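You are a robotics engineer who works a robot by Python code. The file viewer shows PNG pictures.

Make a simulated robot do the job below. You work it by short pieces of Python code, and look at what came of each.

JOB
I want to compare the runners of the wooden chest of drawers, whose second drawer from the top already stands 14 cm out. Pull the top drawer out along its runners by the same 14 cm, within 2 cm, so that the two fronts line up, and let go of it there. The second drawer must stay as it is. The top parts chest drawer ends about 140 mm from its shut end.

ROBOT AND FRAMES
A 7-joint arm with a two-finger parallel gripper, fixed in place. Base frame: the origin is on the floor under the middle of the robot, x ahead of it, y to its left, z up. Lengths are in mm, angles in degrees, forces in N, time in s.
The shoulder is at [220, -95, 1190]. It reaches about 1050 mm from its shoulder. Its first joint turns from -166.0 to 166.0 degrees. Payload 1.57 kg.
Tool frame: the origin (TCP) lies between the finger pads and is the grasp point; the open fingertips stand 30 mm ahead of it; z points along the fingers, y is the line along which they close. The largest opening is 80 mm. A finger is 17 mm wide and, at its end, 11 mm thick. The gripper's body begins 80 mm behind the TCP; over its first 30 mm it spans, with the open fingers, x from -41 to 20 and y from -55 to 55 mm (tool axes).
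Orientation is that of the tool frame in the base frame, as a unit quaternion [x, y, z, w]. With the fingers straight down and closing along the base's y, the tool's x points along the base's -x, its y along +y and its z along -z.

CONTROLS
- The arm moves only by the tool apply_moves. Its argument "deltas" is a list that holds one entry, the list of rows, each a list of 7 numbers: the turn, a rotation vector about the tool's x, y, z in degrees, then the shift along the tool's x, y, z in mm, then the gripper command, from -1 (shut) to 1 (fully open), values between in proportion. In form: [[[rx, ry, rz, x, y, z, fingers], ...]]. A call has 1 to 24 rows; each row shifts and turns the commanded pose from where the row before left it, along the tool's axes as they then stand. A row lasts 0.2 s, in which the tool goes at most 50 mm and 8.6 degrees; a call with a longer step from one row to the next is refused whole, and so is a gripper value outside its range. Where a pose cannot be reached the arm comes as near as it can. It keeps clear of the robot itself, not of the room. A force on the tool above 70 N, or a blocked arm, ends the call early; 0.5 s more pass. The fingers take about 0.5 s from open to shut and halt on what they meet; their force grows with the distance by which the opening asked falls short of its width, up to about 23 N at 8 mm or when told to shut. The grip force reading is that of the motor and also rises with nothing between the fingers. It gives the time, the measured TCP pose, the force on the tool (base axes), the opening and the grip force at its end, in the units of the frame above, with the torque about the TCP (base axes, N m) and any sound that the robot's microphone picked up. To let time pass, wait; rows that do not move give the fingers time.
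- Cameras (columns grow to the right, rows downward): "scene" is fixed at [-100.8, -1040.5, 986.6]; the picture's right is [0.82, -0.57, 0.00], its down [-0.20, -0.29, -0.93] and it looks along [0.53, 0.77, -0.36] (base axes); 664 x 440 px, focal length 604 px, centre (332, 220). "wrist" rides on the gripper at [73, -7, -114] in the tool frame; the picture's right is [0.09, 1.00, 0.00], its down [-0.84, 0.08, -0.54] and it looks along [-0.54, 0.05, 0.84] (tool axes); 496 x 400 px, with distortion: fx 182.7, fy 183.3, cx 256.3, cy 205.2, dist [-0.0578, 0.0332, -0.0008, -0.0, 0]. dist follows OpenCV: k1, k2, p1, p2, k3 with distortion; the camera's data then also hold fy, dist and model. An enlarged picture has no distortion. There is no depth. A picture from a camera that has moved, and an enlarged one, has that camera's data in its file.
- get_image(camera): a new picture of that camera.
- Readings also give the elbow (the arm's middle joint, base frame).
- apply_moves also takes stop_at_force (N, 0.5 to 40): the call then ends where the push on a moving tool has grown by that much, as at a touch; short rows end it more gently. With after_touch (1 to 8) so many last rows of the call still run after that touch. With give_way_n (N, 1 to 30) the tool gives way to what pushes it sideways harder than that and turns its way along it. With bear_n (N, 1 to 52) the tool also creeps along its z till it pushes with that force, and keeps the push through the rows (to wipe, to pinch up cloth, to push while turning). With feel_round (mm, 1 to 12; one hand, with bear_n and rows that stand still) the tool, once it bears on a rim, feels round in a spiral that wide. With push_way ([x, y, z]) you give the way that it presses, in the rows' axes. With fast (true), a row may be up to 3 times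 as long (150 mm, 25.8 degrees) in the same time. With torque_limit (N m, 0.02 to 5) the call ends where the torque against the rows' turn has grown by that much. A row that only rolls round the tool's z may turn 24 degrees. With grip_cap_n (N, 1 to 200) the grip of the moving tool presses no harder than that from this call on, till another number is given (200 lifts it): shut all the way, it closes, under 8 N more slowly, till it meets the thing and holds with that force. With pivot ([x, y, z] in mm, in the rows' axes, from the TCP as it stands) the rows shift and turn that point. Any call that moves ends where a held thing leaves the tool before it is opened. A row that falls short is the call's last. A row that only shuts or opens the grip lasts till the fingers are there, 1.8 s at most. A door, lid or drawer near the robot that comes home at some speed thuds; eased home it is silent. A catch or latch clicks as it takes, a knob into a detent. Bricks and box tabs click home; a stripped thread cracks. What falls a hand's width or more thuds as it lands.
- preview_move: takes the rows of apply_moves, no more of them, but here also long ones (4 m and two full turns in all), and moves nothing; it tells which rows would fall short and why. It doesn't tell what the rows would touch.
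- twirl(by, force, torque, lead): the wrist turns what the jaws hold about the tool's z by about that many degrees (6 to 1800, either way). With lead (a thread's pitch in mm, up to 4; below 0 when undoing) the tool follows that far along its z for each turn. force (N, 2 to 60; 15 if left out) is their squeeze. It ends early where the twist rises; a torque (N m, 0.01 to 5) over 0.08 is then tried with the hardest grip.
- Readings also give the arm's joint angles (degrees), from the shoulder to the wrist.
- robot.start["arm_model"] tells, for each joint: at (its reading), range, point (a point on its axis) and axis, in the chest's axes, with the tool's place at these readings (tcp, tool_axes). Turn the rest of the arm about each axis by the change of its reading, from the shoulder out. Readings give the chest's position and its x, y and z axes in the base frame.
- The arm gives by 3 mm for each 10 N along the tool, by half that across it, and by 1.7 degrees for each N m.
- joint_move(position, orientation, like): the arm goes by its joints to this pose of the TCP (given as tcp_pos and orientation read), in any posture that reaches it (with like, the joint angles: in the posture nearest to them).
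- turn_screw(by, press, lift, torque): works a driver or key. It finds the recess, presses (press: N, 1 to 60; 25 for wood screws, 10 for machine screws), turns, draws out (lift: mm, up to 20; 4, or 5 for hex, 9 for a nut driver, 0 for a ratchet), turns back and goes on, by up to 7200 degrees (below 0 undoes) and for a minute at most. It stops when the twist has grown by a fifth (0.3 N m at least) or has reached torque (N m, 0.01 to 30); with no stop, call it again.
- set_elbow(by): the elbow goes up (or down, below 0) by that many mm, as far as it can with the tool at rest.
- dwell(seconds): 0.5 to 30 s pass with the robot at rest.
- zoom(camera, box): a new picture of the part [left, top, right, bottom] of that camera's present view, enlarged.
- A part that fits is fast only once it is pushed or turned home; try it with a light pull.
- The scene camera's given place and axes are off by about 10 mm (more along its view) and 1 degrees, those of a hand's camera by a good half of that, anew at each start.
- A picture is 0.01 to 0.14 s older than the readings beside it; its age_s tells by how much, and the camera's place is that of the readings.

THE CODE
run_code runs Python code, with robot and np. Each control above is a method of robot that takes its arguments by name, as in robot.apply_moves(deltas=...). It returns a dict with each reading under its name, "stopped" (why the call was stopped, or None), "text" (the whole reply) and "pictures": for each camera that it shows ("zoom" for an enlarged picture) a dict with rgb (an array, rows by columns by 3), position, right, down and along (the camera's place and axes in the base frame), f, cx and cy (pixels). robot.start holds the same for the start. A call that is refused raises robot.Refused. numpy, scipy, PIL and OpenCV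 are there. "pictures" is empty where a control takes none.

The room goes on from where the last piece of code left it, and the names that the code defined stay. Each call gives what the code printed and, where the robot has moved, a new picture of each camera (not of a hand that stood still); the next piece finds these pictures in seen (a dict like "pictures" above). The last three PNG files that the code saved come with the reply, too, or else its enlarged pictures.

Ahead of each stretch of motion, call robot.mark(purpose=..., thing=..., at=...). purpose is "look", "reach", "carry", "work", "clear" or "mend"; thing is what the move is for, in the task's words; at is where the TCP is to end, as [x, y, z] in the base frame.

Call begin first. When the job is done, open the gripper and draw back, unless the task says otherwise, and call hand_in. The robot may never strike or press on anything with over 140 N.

Request:
begin()

```text
The code runs in /workdir/runs/start0.
clock: 0.0
tcp_pos: [46.5, -541.9, 811.6]
orientation: [0.001, 1.0, 0.001, 0.0]
force: [-0.7, -0.6, 0.0]
wrist_torque: [-0.01, 0.02, 0.02]
opening: 80.1
finger_force: 0.0
joint angles: [112.9, 54.0, 1.9, 116.5, -11.9, 11.0, -105.5]
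elbow: [73.5, -444.2, 1411.4]
chest position: [220.4, -3.3, 1189.1]
chest axes: [[1.0, 0.0, -0.0004], [0.0, 1.0, 0.0018], [0.0004, -0.0018, 1.0]]
at 0 s; pictures: scene, wrist
```

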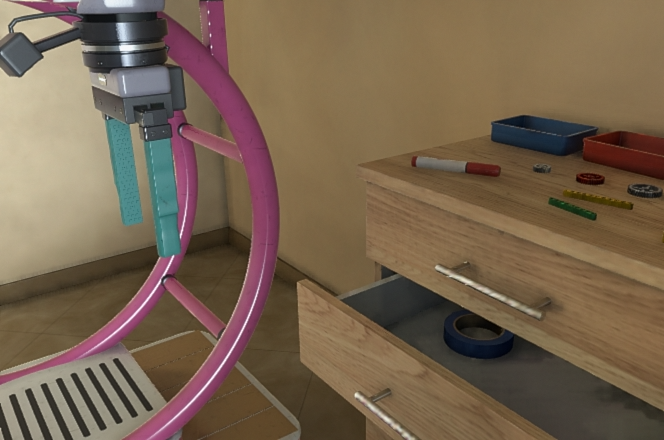

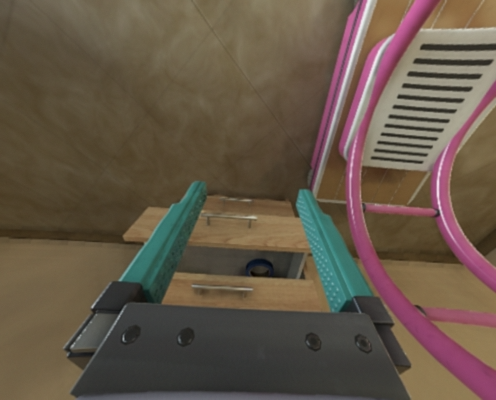

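```python
s=robot.start
print(s.keys())
print(s['arm_model'])
for k,p in s['pictures'].items():
    print(k,{a:b for a,b in p.items() if a!='rgb'})
z1=robot.zoom(camera='scene',box=[410,230,570,340])
z2=robot.zoom(camera='wrist',box=[170,190,330,320])
z3=robot.zoom(camera='scene',box=[280,260,480,440])
for z in (z1,z2,z3):
    p=z['pictures']['zoom'];print({a:b for a,b in p.items() if a!='rgb'},p['rgb'].shape)
```

```text
dict_keys(['stopped', 'text', 'clock', 'tcp_pos', 'orientation', 'force', 'wrist_torque', 'opening', 'finger_force', 'joint angles', 'elbow', 'chest position', 'chest axes', 'pictures', 'arm_model'])
{'at': [112.89, 54.05, 1.88, 116.51, -11.88, 11.02, -105.55], 'range': [[-164.0, 164.0], [-84.0, 118.0], [-147.0, 147.0], [2.0, 147.0], [-164.0, 164.0], [-164.0, 164.0], [-172.0, 172.0]], 'point': [[-0.4, -93.2, -149.3], [-0.5, -92.9, 0.7], [-41.6, -190.0, 77.4], [-145.5, -439.1, 223.6], [-165.0, -496.4, 108.8], [-174.5, -539.4, -149.6], [-174.4, -539.5, -219.6]], 'axis': [[0.0004, -0.0018, -1.0], [0.9213, -0.389, 0.0011], [-0.3151, -0.7447, 0.5883], [0.9282, -0.371, 0.0276], [-0.0363, -0.1641, -0.9858], [0.8344, -0.2334, -0.4992], [0.0004, -0.0025, -1.0]], 'slides': [False, False, False, False, False, False, False], 'tcp': [-174.4, -539.9, -374.6], 'tool_axes': [[-1.0, 0.0001, -0.0004], [0.0001, 1.0, -0.0025], [0.0004, -0.0025, -1.0]]}
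scene {'position': array([ -100.8, -1040.5,   986.6]), 'right': array([ 0.8245, -0.5659,  0.    ]), 'down': array([-0.2019, -0.2942, -0.9342]), 'along': array([ 0.5287,  0.7702, -0.3568]), 'f': 604.4, 'cx': 332.0, 'cy': 220.0, 'age_s': 0.095}
wrist {'position': array([ -26.5, -548.2,  926.7]), 'right': array([-9.290e-02,  9.957e-01,  4.000e-04]), 'down': array([0.8362, 0.0778, 0.5428]), 'along': array([ 0.5403,  0.0508, -0.8399]), 'f': 182.7, 'cx': 256.3, 'cy': 205.2, 'fy': 183.3, 'dist': array([-0.0578,  0.0332, -0.0008, -0.    ,  0.    ]), 'model': 'radial', 'age_s': 0.029}
{'position': array([ -100.8, -1040.5,   986.6]), 'right': array([ 0.8245, -0.5659,  0.    ]), 'down': array([-0.2019, -0.2942, -0.9342]), 'along': array([ 0.5287,  0.7702, -0.3568]), 'f': 2417.8, 'cx': -300.0, 'cy': -40.0, 'age_s': 0.095} (440, 664, 3)
{'position': array([ -26.5, -548.2,  926.7]), 'right': array([-9.290e-02,  9.957e-01,  4.000e-04]), 'down': array([0.8362, 0.0778, 0.5428]), 'along': array([ 0.5403,  0.0508, -0.8399]), 'f': 543.1, 'cx': 267.1, 'cy': 45.2, 'age_s': 0.029} (394, 496, 3)
{'position': array([ -100.8, -1040.5,   986.6]), 'right': array([ 0.8245, -0.5659,  0.    ]), 'down': array([-0.2019, -0.2942, -0.9342]), 'along': array([ 0.5287,  0.7702, -0.3568]), 'f': 1477.5, 'cx': 214.7, 'cy': -97.8, 'age_s': 0.095} (440, 664, 3)
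at 0 s; pictures: 002_zoom.png, 003_zoom.png, 004_zoom.png
```

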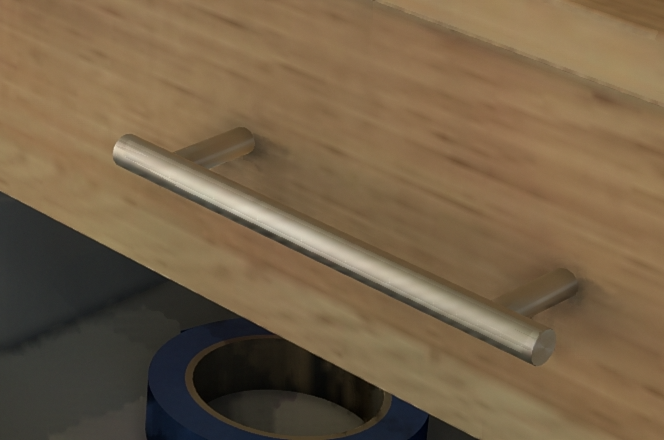

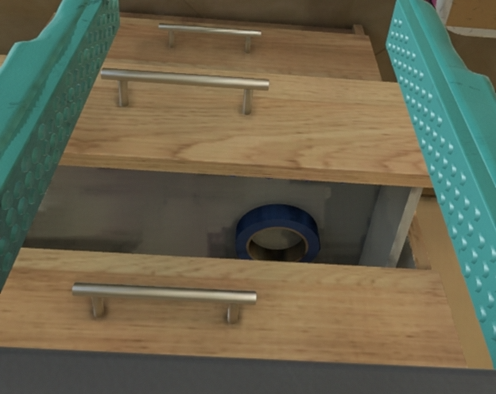

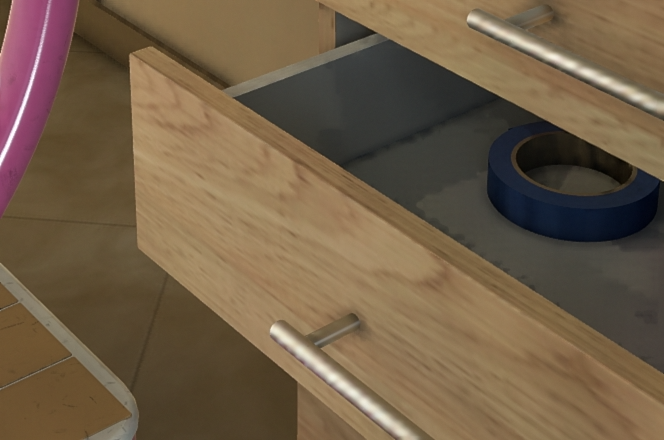

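```python
def ray(p,u,v):
    d=p['along']+p['right']*(u-p['cx'])/p['f']+p['down']*(v-p['cy'])/p.get('fy',p['f'])
    return np.array(p['position'],float),d/np.linalg.norm(d)
def tri(*rs):
    A=np.zeros((3,3));b=np.zeros(3)
    for o,d in rs:
        M=np.eye(3)-np.outer(d,d);A+=M;b+=M@o
    x=np.linalg.solve(A,b)
    return x.round(1),[round(float(np.linalg.norm(np.cross(x-o,d))),1) for o,d in rs]
P1,P2,P3=[z['pictures']['zoom'] for z in (z1,z2,z3)]
print('top +y end',tri(ray(P1,122,150),ray(P2,256,297)))
print('top -y end',tri(ray(P1,543,347),ray(P2,73,289)))
print('top +y post',tri(ray(P1,245,140),ray(P2,231,318)))
print('top -y post',tri(ray(P1,568,281),ray(P2,98,313)))
print('2 +y end',tri(ray(P3,277,330),ray(P2,269,85)))
print('2 +y post',tri(ray(P3,353,322),ray(P2,247,110)))
from PIL import Image
Image.fromarray(s['pictures']['scene']['rgb']).resize((1328,880),Image.LANCZOS).save('a.png')
Image.fromarray(s['pictures']['wrist']['rgb']).resize((1240,1000),Image.LANCZOS).save('b.png')
```

```text
top +y end (array([ 430.8, -515.5,  637.9]), [0.4, 0.4])
top -y end (array([ 436.3, -679.7,  637.7]), [1.6, 1.6])
top +y post (array([ 466.9, -536.1,  638.8]), [1.5, 1.5])
top -y post (array([ 472.8, -660.2,  638.3]), [2.3, 2.3])
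2 +y end (array([ 301.2, -515.4,  489. ]), [1.0, 1.0])
2 +y post (array([ 336.4, -535.1,  490.1]), [0.4, 0.4])
at 0 s; pictures: a.png, b.png
```

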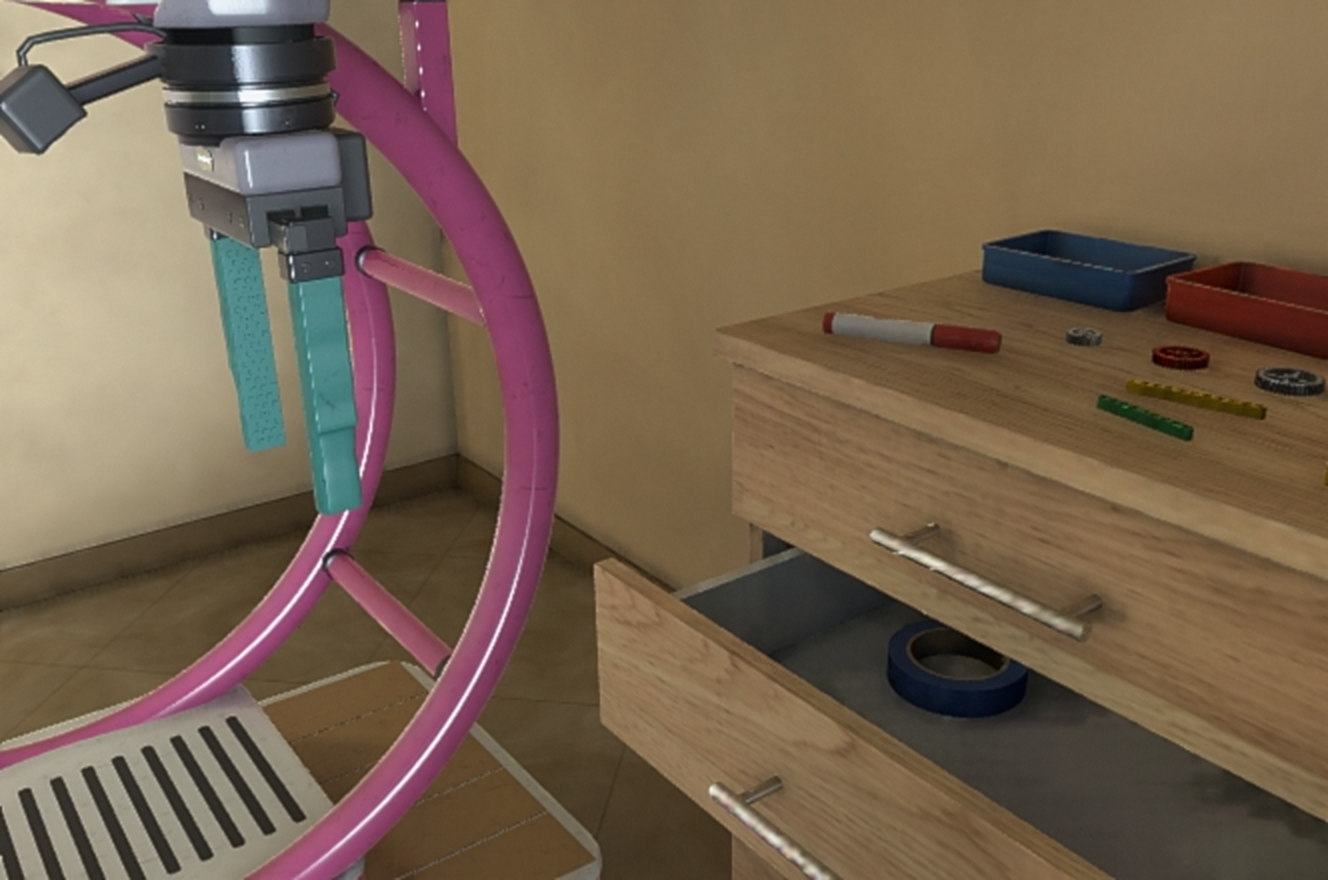

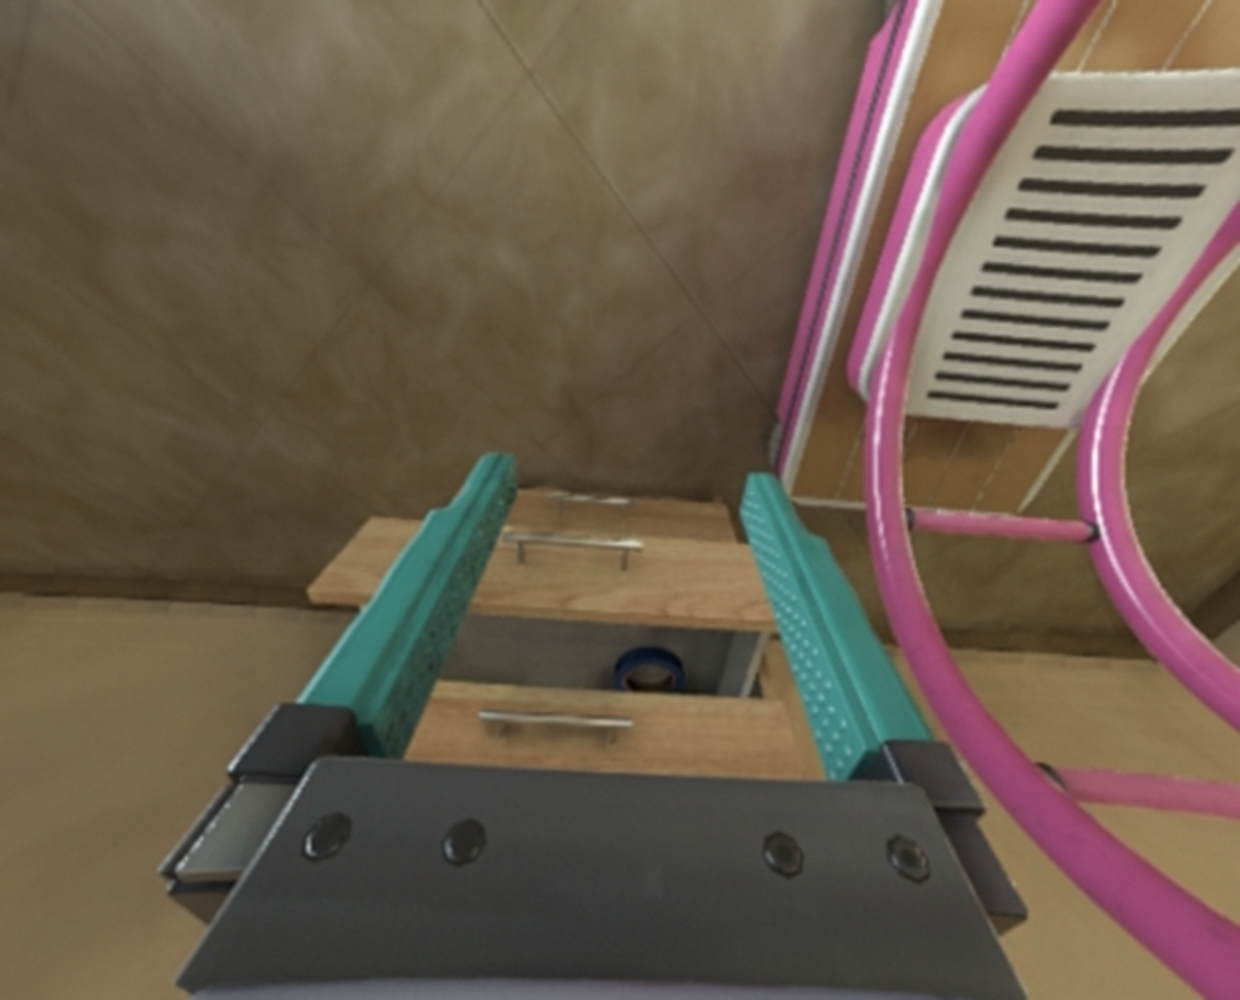

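```python
import cv2
from scipy.spatial.transform import Rotation as R, Slerp
def rayd(p,u,v):
    if 'dist' in p:
        K=np.array([[p['f'],0,p['cx']],[0,p['fy'],p['cy']],[0,0,1]])
        x,y=cv2.undistortPoints(np.array([[[u,v]]],float),K,np.array(p['dist']))[0,0]
        d=p['along']+p['right']*x+p['down']*y
        return np.array(p['position'],float),d/np.linalg.norm(d)
    return ray(p,u,v)
def yaw(p,a,b):
    n=np.cross(rayd(p,*a)[1],rayd(p,*b)[1]);d=np.cross(n,[0,0,1]);d/=np.linalg.norm(d);d*=np.sign(d[1])
    return round(np.degrees(np.arctan2(-d[0],d[1])),2)
S0=s['pictures']['scene'];W0=s['pictures']['wrist']
print('scene top edge',yaw(S0,(358,165),(663,281)))
print('scene bar',yaw(P1,(122,150),(543,347)))
print('scene 2nd rim',yaw(P3,(130,54),(664,403)))
print('wrist bar',yaw(P2,(73,289),(256,297)),yaw(P2,(102,75),(269,85)))
print('wrist edge',yaw(P2,(22,249),(430,269)),yaw(P2,(58,165),(432,187)))
def onx(r,x): o,d=r;return (o+d*(x-o[0])/d[0]).round(1)
print('2nd corner',onx(ray(P3,130,54),333),'top corner',onx(ray(S0,358,165),460))
z4=robot.zoom(camera='wrist',box=[110,180,350,320]);P4=z4['pictures']['zoom']
def frame(tilt,side,yw=0):
    t=np.radians(tilt);z=np.array([np.cos(t),0,-np.sin(t)]);x=np.array([0,side,0.]);y=np.cross(z,x)
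    return R.from_euler('z',yw,degrees=True)*R.from_matrix(np.c_[x,y,z])
def rows_from(p0,R0,poses):
    rows=[];p=np.array(p0,float);Rc=R0
    for q,Rq,g in poses:
        rows.append([*(Rc.inv()*Rq).as_rotvec(degrees=True),*Rc.inv().apply(np.array(q)-p),g]);p=np.array(q,float);Rc=Rq
    return [[float(a) for a in r] for r in rows]
p0=np.array(s['tcp_pos']);R0=R.from_quat(s['orientation'])
for side in (1,-1):
    Rg=frame(20,side);sl=Slerp([0,1],R.concatenate([R0,Rg]))
    pg=np.array([433,-598,638])-Rg.apply([0,0,90])
    n=18
    poses=[(p0+(pg-p0)*t,sl(t),1-t) for t in np.arange(1,n+1)/n]
    b=np.array([433,-598,638])-Rg.apply([0,0,12])
    poses+=[(b,Rg,0),(b-[140,0,0],Rg,0),(b-[140,0,0]-Rg.apply([0,0,90]),Rg,0)]
    print(side,np.degrees((R0.inv()*Rg).magnitude()))
    r=robot.preview_move(deltas=[rows_from(p0,R0,poses)]);print(r)
```

```text
scene top edge -0.47
scene bar 2.64
scene 2nd rim 2.27
wrist bar 1.04 1.03
wrist edge 0.81 0.56
2nd corner [ 333.  -313.2  560.2] top corner [ 460.  -296.7  725. ]
1 109.0690629211219
{'stopped': None, 'text': 'every row is in reach', 'every row is in reach': '', 'pictures': {}}
-1 109.34594053769253
{'stopped': None, 'text': "would fall short: row 15, 16, 17, 18, 19, 20, 21 (row 15: the arm would meet the robot's body; short by 13.0 mm and 4.0 degrees; another posture of the arm reaches the last pose)", 'would fall short': "row 15, 16, 17, 18, 19, 20, 21 (row 15: the arm would meet the robot's body; short by 13.0 mm and 4.0 degrees; another posture of the arm reaches the last pose)", 'pictures': {}}
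at 0 s; pictures: scene, wrist, 005_zoom.png
```

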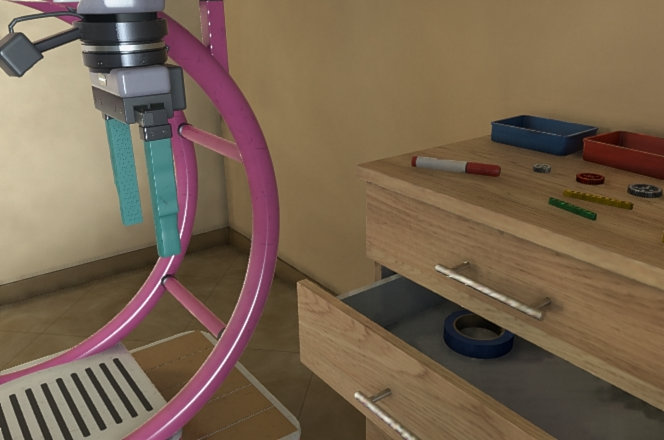

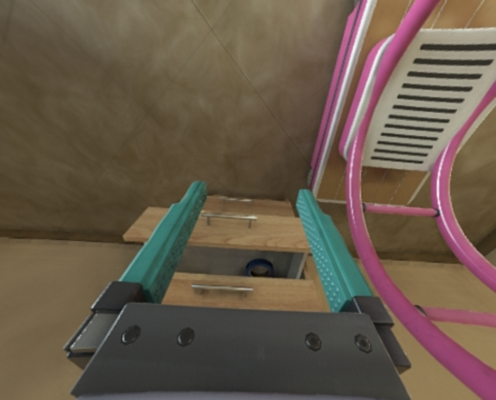

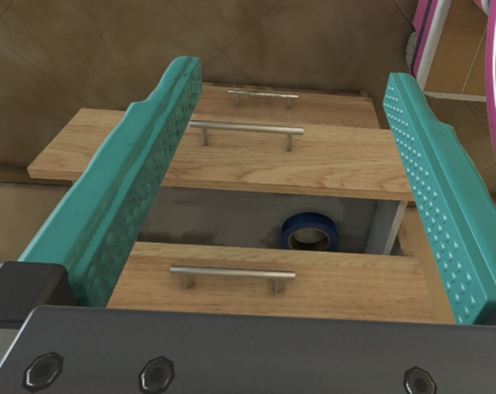

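```python
H=np.array([433,-598,638.])
Rg=frame(20,1,0.7);sl=Slerp([0,1],R.concatenate([R0,Rg]))
pg=H-Rg.apply([0,0,90])
def ease(n,k=3):
    v=np.minimum(np.minimum(np.arange(1,n+1),np.arange(n,0,-1)),k).astype(float);return np.clip(np.cumsum(v)/v.sum(),0,1)
poses=[(p0+(pg-p0)*t,sl(t),1-t) for t in ease(16)]
rows=rows_from(p0,R0,poses)
print(robot.preview_move(deltas=[rows])['text'])
robot.mark(purpose='reach',thing='top drawer handle',at=[float(a) for a in pg])
r=robot.apply_moves(deltas=[rows]);print(r['text'])
pc,Rc=pg,Rg
```

```text
every row is in reach
clock: 3.7
tcp_pos: [348.2, -598.8, 668.4]
orientation: [0.574, 0.584, 0.408, 0.403]
force: [0.5, -0.2, 0.9]
wrist_torque: [-0.02, -0.02, -0.02]
opening: 40.3
finger_force: 0.1
joint angles: [122.0, 98.7, 28.3, 81.2, 26.6, 56.7, -84.3]
elbow: [10.5, -464.0, 1085.4]
joints allow a turn about the tool's z of: [300.0, -130.0]
chest position: [220.4, -3.4, 1189.1]
chest axes: [[1.0, 0.0, -0.0004], [0.0, 1.0, 0.0019], [0.0004, -0.0019, 1.0]]
at 4 s; pictures: scene, wrist
```

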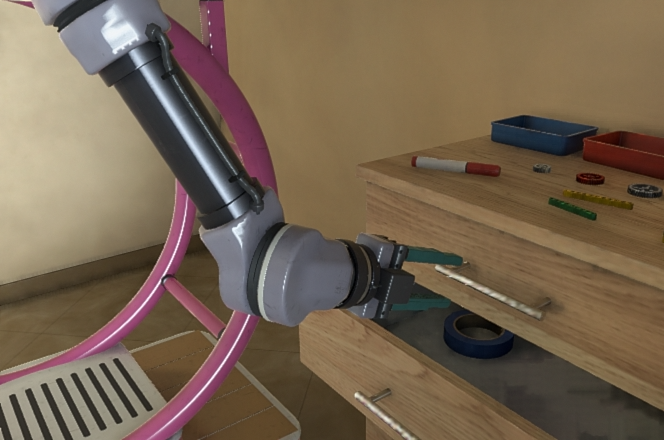

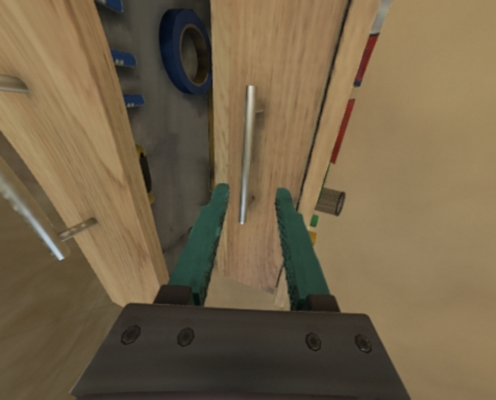

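```python
W1=seen['wrist'];S1=seen['scene']
P5=robot.zoom(camera='wrist',box=[150,70,350,240])['pictures']['zoom']
P6=robot.zoom(camera='scene',box=[390,225,570,345])['pictures']['zoom']
P7=robot.zoom(camera='wrist',box=[0,160,180,310])['pictures']['zoom']
for p in (P5,P6,P7):print({a:b for a,b in p.items() if a!='rgb'},p['rgb'].shape)
def proj(p,X):
    d=np.array(X)-p['position'];z=d@p['along'];return np.round([p['cx']+p['f']*(d@p['right'])/z,p['cy']+p['f']*(d@p['down'])/z],1)
Rm=R.from_quat(r['orientation']);pm=np.array(r['tcp_pos'])
for y in (-25,25):print(proj(P5,pm+Rm.apply([0,y,30])),proj(P6,pm+Rm.apply([0,y,30])))
```

```text
{'position': array([ 237.7, -526.1,  702. ]), 'right': array([0.3398, 0.1007, 0.9351]), 'down': array([-0.4698, -0.8432,  0.2615]), 'along': array([ 0.8147, -0.5282, -0.2392]), 'f': 415.9, 'cx': 262.5, 'cy': 313.7, 'age_s': 0.024} (394, 496, 3)
{'position': array([ -100.8, -1040.5,   986.6]), 'right': array([ 0.8245, -0.5659,  0.    ]), 'down': array([-0.2019, -0.2942, -0.9342]), 'along': array([ 0.5287,  0.7702, -0.3568]), 'f': 2216.3, 'cx': -210.7, 'cy': -18.3, 'age_s': 0.056} (440, 664, 3)
{'position': array([ 237.7, -526.1,  702. ]), 'right': array([0.3398, 0.1007, 0.9351]), 'down': array([-0.4698, -0.8432,  0.2615]), 'along': array([ 0.8147, -0.5282, -0.2392]), 'f': 470.7, 'cx': 673.2, 'cy': 118.6, 'age_s': 0.024} (394, 496, 3)
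[195. 268.] [212.6 305.1]
[323.1 278.7] [260.6 159.6]
at 4 s; pictures: 012_zoom.png, 013_zoom.png, 014_zoom.png
```

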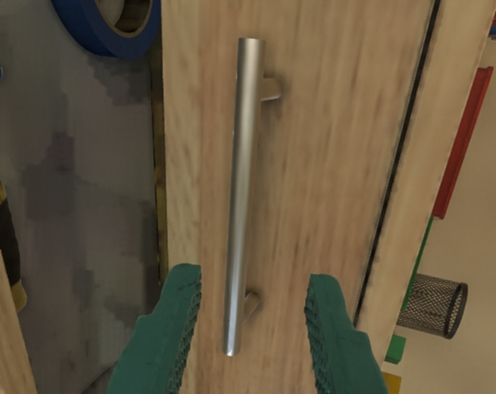

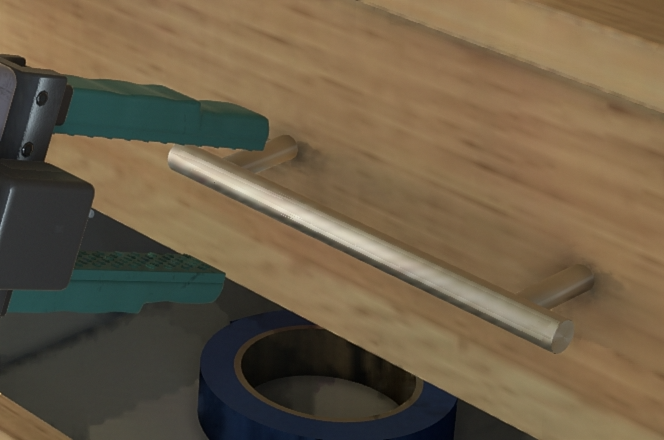

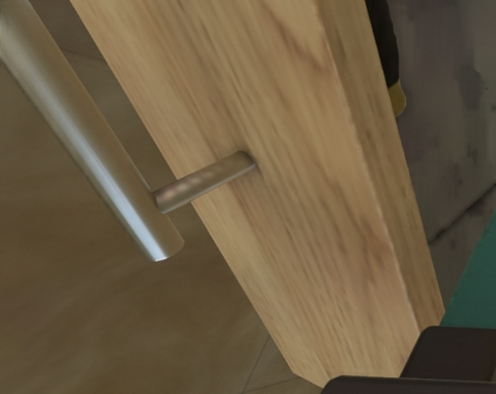

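```python
def cor(p,du,dv):
    q=dict(p);q['cx']=p['cx']+du*p['f'];q['cy']=p['cy']+dv*p['f'];return q
for name,A,B in (('raw',P1,P5),('cor',cor(P1,0/2216,-23/2216),cor(P5,-5/416,3/416))):
    print(name)
    print(' +y end',tri(ray(A,122,150),ray(B,251,39)))
    print(' -y end',tri(ray(A,543,347),ray(B,231,352)))
    print(' +y post',tri(ray(A,245,140),ray(B,270,89)))
    print(' -y post',tri(ray(A,568,281),ray(B,253,298)))
print('wrist-wrist',tri(ray(P2,256,297),ray(P5,251,39)),tri(ray(P2,73,289),ray(P5,231,352)))
print('2nd -y end',tri(ray(P2,101,75),ray(P7,168,251)),tri(ray(P2,123,103),ray(P7,248,160)))
```

```text
raw
 +y end (array([ 425.6, -520.3,  634.7]), [6.2, 6.2])
 -y end (array([ 431.8, -682.2,  634.7]), [6.7, 6.7])
 +y post (array([ 464.3, -538.8,  633.4]), [7.9, 7.9])
 -y post (array([ 469.3, -662.7,  634.1]), [7.9, 7.9])
cor
 +y end (array([ 427. , -520.2,  630.8]), [1.0, 1.0])
 -y end (array([ 433.7, -682.9,  631.8]), [1.7, 1.7])
 +y post (array([ 465.7, -538.8,  629.8]), [2.4, 2.4])
 -y post (array([ 471.4, -663. ,  631.2]), [2.4, 2.4])
wrist-wrist (array([ 469.7, -516.7,  611.8]), [4.1, 4.1]) (array([ 431.7, -681.3,  632.8]), [5.4, 5.4])
2nd -y end (array([ 293.4, -677.3,  502.4]), [2.0, 2.0]) (array([ 327. , -658.5,  501.8]), [1.6, 1.6])
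at 4 s; pictures: none, as the robot has not moved
```

```python
H=np.array([430,-600.5,631.5])
pb=H-Rg.apply([0,0,12])
poses=[(pc+(pb-pc)*t,Rg,-0.15*t) for t in ease(6,3)]
robot.mark(purpose='reach',thing='top drawer handle',at=[float(a) for a in pb])
r=robot.apply_moves(deltas=[rows_from(pc,Rc,poses)]);print(r['text'])
pc=pb
P8=robot.zoom(camera='wrist',box=[160,100,350,280])['pictures']['zoom']
P9=robot.zoom(camera='scene',box=[390,225,570,345])['pictures']['zoom']
```

```text
clock: 6.2
tcp_pos: [418.7, -599.5, 636.8]
orientation: [0.574, 0.584, 0.41, 0.402]
force: [0.7, -0.7, 0.6]
wrist_torque: [0.01, 0.01, -0.01]
opening: 34.2
finger_force: 0.1
joint angles: [116.0, 104.2, 31.2, 76.6, 30.2, 52.4, -83.4]
elbow: [55.5, -476.5, 1049.5]
joints allow a turn about the tool's z of: [290.0, -120.0]
chest position: [220.5, -3.4, 1189.1]
chest axes: [[1.0, 0.0, -0.0005], [0.0, 1.0, 0.0019], [0.0005, -0.0019, 1.0]]
at 6 s; pictures: scene, wrist, 016_zoom.png, 017_zoom.png
```

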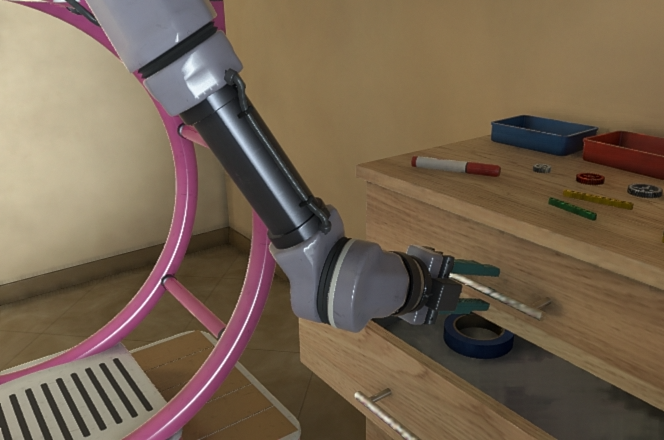

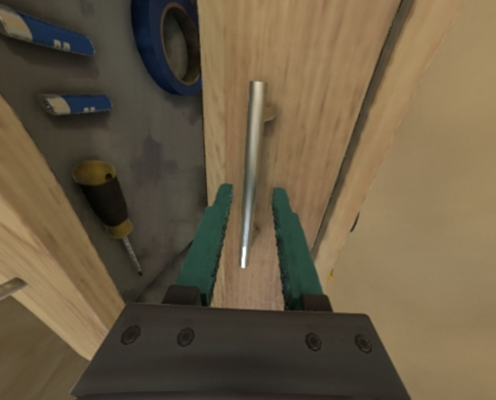

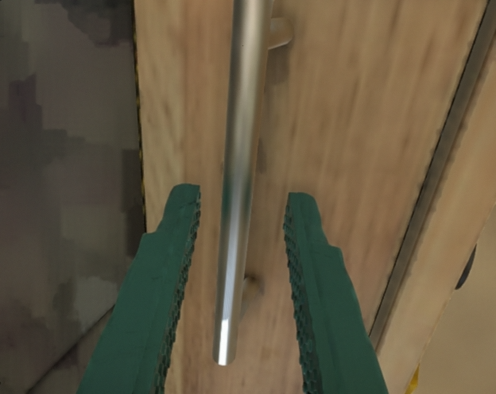

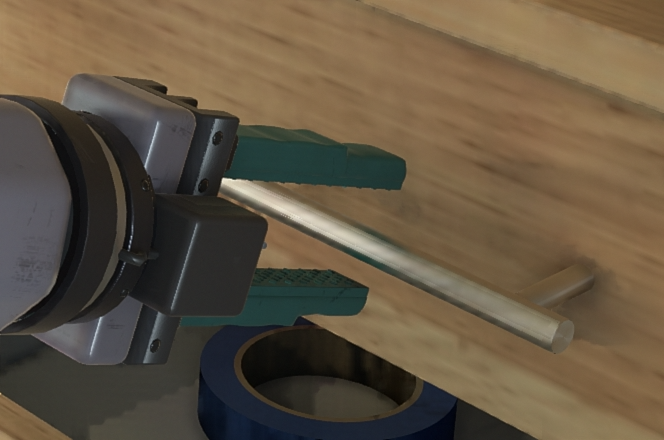

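```python
W2=seen['wrist']
Rm=R.from_quat(r['orientation']);pm=np.array(r['tcp_pos'])
A=cor(P1,0,-23/2216)
e1=tri(ray(A,122,150),rayd(cor(W2,-5/416,3/416),258,82));e2=tri(ray(A,543,347),ray(cor(P8,-5/416,3/416),224,360))
print(e1,e2,Rm.inv().apply((e1[0]+e2[0])/2-pm))
pn=pc+Rg.apply([0,-2.5,1])
robot.mark(purpose='reach',thing='top drawer handle',at=[float(a) for a in pn])
r=robot.apply_moves(deltas=[rows_from(pc,Rc,[(pn,Rg,-0.5),(pn,Rg,-1),(pn,Rg,-1)])]);print(r['text'])
pc=pn
P9=robot.zoom(camera='scene',box=[390,225,570,345])['pictures']['zoom']
```

```text
(array([ 427.4, -519.9,  629.9]), [1.6, 1.6]) (array([ 434.6, -682.2,  630.8]), [2.0, 2.0]) [-1.77940526 -1.88111986 13.73281126]
clock: 7.2
tcp_pos: [417.7, -600.2, 633.8]
orientation: [0.575, 0.583, 0.411, 0.401]
force: [-0.8, -0.4, 0.8]
mean force: [-0.16, -0.32, 0.24]
wrist_torque: [0.04, 0.03, -0.04]
opening: 11.8
finger_force: 22.6
joint angles: [115.9, 104.5, 31.1, 76.1, 30.0, 52.8, -83.3]
elbow: [58.0, -472.2, 1048.7]
joints allow a turn about the tool's z of: [290.0, -120.0]
chest position: [220.5, -3.5, 1189.1]
chest axes: [[1.0, 0.0, -0.0005], [0.0, 1.0, 0.002], [0.0005, -0.002, 1.0]]
at 7 s; pictures: scene, wrist, 020_zoom.png
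```

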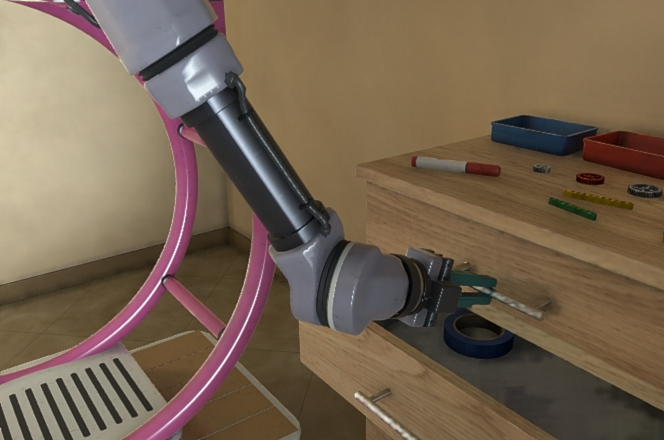

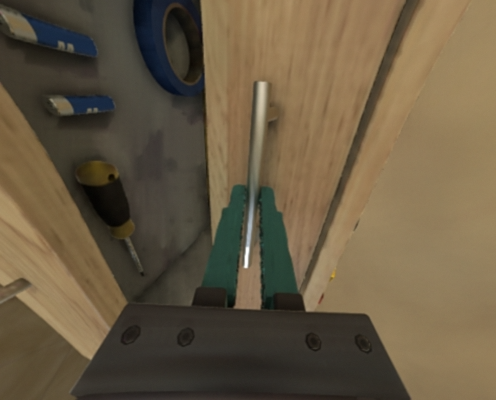

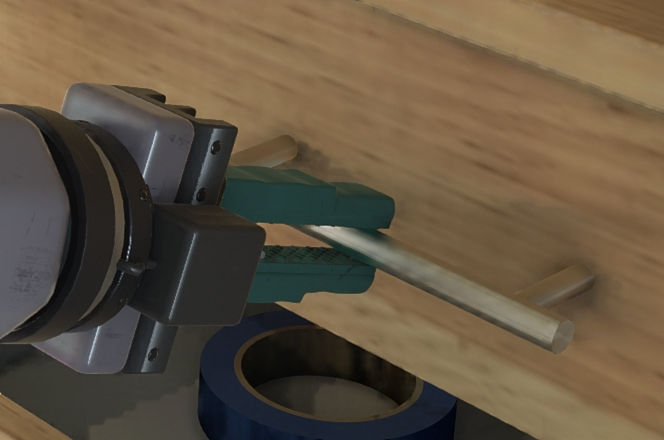

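```python
pgrip=np.array(r['tcp_pos'])
u=-np.array([np.cos(np.radians(0.8)),np.sin(np.radians(0.8)),0])
pe=pc+140.5*u
rows=rows_from(pc,Rc,[(pc+(pe-pc)*t,Rg,-1) for t in ease(16,3)])
print(robot.preview_move(deltas=[rows])['text'])
robot.mark(purpose='work',thing='top drawer',at=[float(a) for a in pe])
r=robot.apply_moves(deltas=[rows],give_way_n=10);print(r['text'])
print(np.array(r['tcp_pos'])-pgrip)
pc=pe
P10=robot.zoom(camera='scene',box=[250,180,550,440])['pictures']['zoom']
```

```text
every row is in reach
clock: 10.8
tcp_pos: [285.1, -598.7, 633.6]
orientation: [0.573, 0.583, 0.414, 0.401]
force: [9.4, 1.8, 0.4]
wrist_torque: [0.17, -0.06, 0.06]
opening: 11.8
finger_force: 22.8
joint angles: [123.8, 102.4, 24.0, 71.4, 19.7, 67.6, -85.5]
elbow: [3.9, -447.5, 1063.7]
joints allow a turn about the tool's z of: [300.0, -120.0]
chest position: [220.6, -3.4, 1189.1]
chest axes: [[1.0, 0.0, -0.0006], [0.0, 1.0, 0.0019], [0.0006, -0.0019, 1.0]]
[-132.6    1.5   -0.2]
at 11 s; pictures: scene, wrist, 024_zoom.png
```

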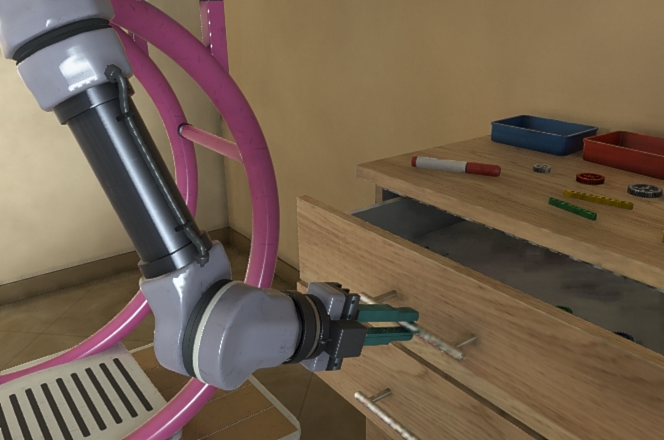

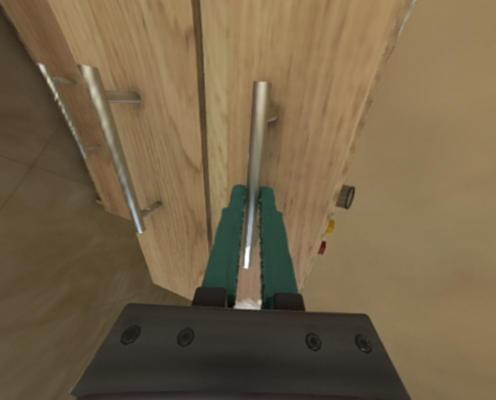

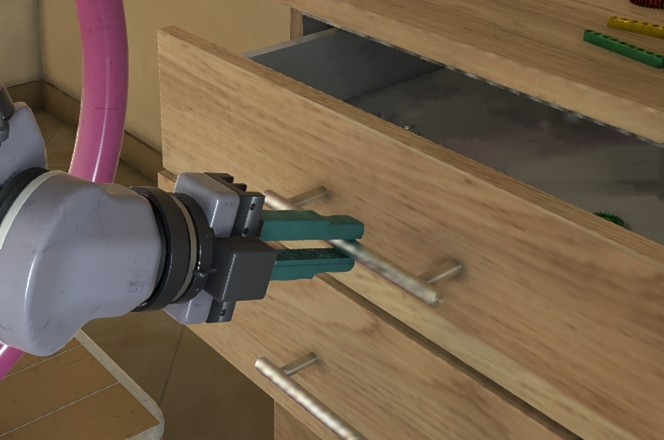

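```python
P11=robot.zoom(camera='scene',box=[410,335,530,415])['pictures']['zoom']
P12=robot.zoom(camera='scene',box=[260,245,370,318])['pictures']['zoom']
print(yaw(P10,(158,31),(664,262)))
```

```text
2.84
at 11 s; pictures: 026_zoom.png, 027_zoom.png
```

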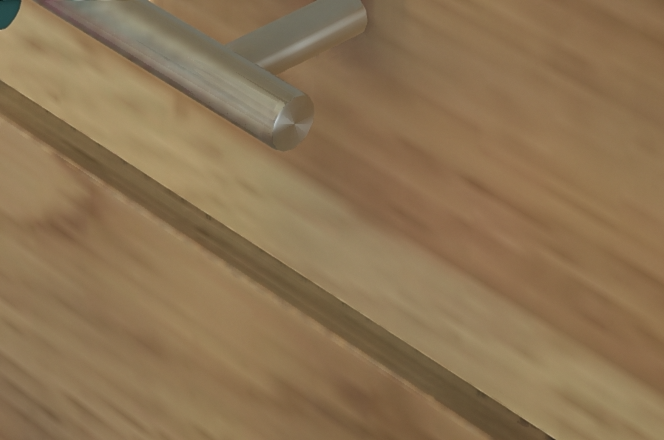

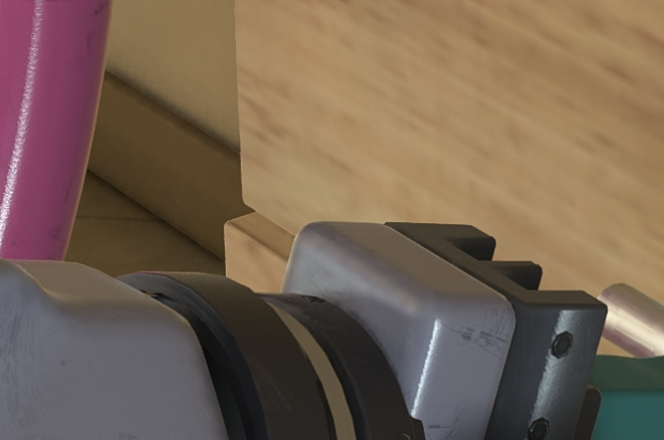

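```python
Rm=R.from_quat(r['orientation']);pm=np.array(r['tcp_pos'])
d=Rm.inv().apply([-6.8,0,0])/2
robot.mark(purpose='work',thing='top drawer',at=[float(a) for a in pm+[-6.8,0,0]])
r=robot.apply_moves(deltas=[[[0,0,0,*map(float,d),-1]]*2]);print(r['text'])
print(np.array(r['tcp_pos'])-pgrip)
P12=robot.zoom(camera='scene',box=[260,245,370,318])['pictures']['zoom']
```

```text
clock: 11.6
tcp_pos: [277.0, -600.6, 634.0]
orientation: [0.573, 0.583, 0.414, 0.401]
force: [8.5, 2.8, 0.2]
wrist_torque: [0.11, -0.05, 0.1]
opening: 11.8
finger_force: 23.0
joint angles: [124.2, 102.3, 23.7, 70.9, 19.1, 68.5, -85.7]
elbow: [-2.4, -448.8, 1061.6]
joints allow a turn about the tool's z of: [310.0, -120.0]
chest position: [220.6, -3.3, 1189.1]
chest axes: [[1.0, 0.0, -0.0006], [0.0, 1.0, 0.0018], [0.0006, -0.0018, 1.0]]
[-140.7   -0.4    0.2]
at 12 s; pictures: scene, wrist, 029_zoom.png
```

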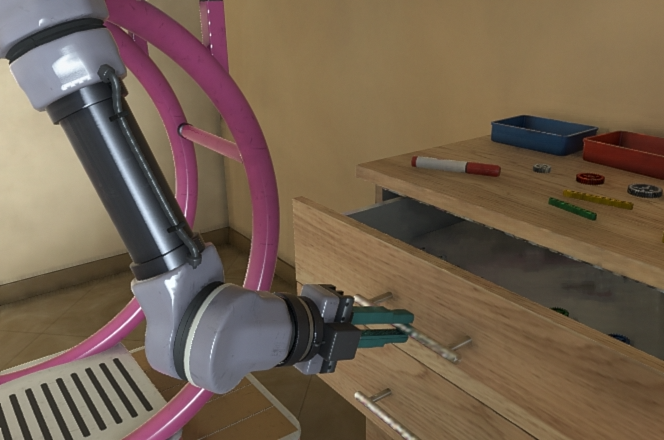

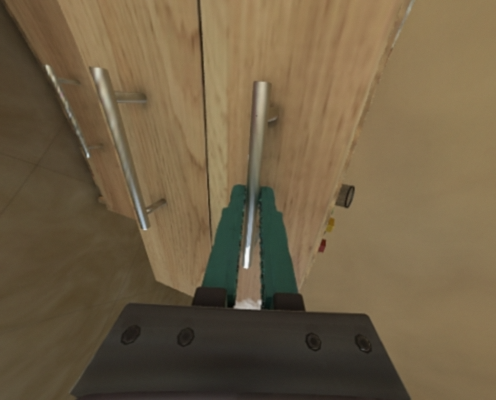

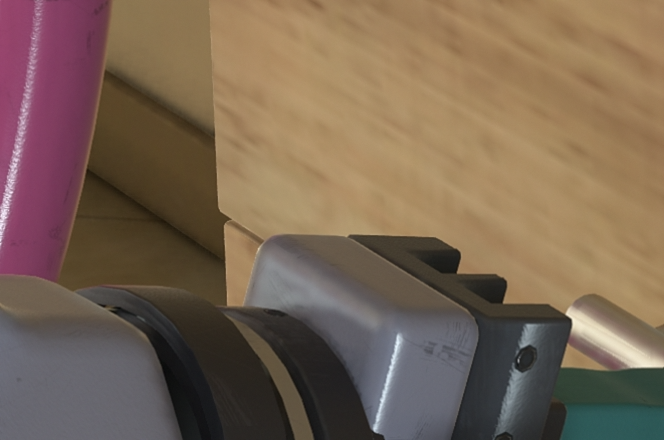

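```python
Rm=R.from_quat(r['orientation']);pm=np.array(r['tcp_pos'])
rows=[[0,0,0,0,0,0,-0.1]]+[[0,0,0,0,0,-d,g] for d,g in zip((8,16,24,24,16,8),(-0.1,0.2,0.6,1,1,1))]
pv=robot.preview_move(deltas=[rows])['text'];print(pv)
if pv.startswith('every'):
    robot.mark(purpose='clear',thing='top drawer handle',at=[float(a) for a in pm+Rm.apply([0,0,-96])])
    r=robot.apply_moves(deltas=[rows]);print(r['text'])
    P13=robot.zoom(camera='scene',box=[280,260,480,440])['pictures']['zoom']
    P14=robot.zoom(camera='scene',box=[260,245,370,318])['pictures']['zoom']
```

```text
every row is in reach
clock: 14.8
tcp_pos: [180.9, -602.5, 668.3]
orientation: [0.575, 0.583, 0.41, 0.401]
force: [-0.4, -0.5, -0.7]
wrist_torque: [-0.03, 0.06, 0.03]
opening: 79.4
finger_force: 0.1
joint angles: [129.7, 97.9, 20.1, 69.4, 12.8, 78.1, -87.2]
elbow: [-42.2, -431.9, 1093.3]
joints allow a turn about the tool's z of: [320.0, -120.0]
chest position: [220.3, -3.4, 1189.1]
chest axes: [[1.0, 0.0, -0.0003], [0.0, 1.0, 0.0018], [0.0003, -0.0018, 1.0]]
at 15 s; pictures: scene, wrist, 033_zoom.png, 034_zoom.png
```

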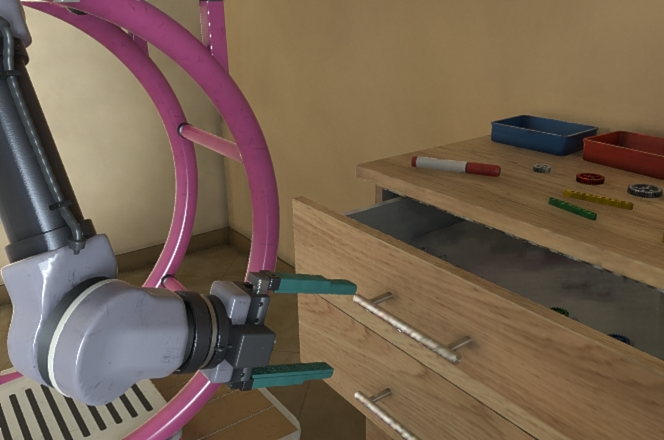

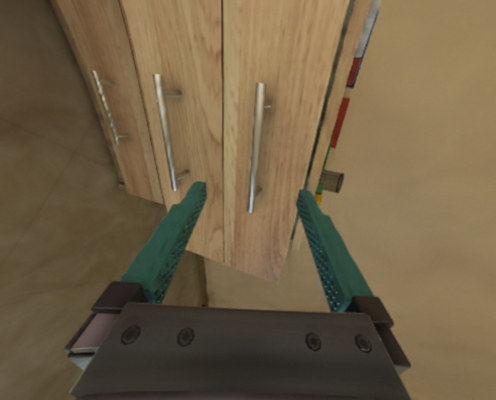

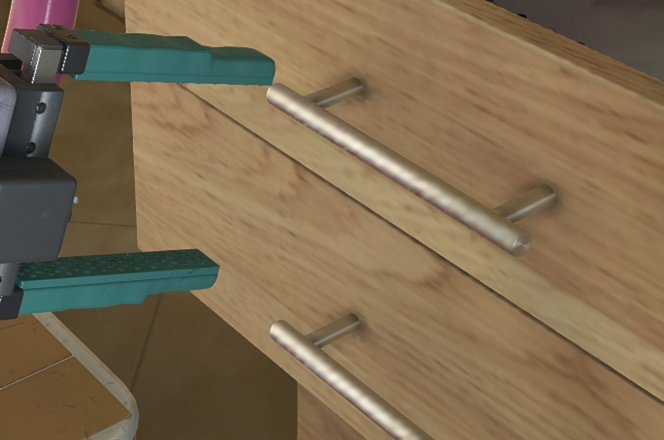

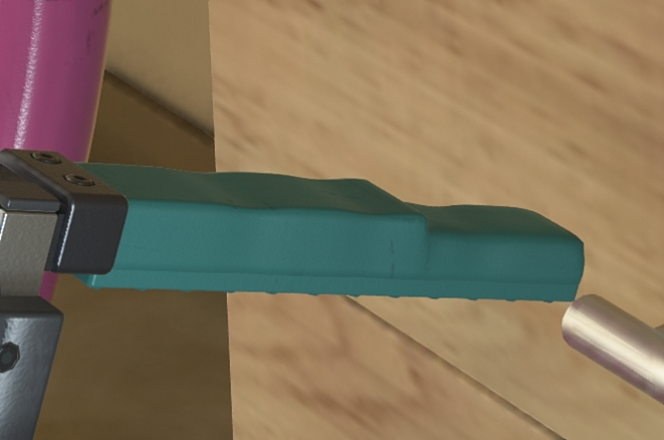

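Request:
hand_in()

```text
Handed in.
```

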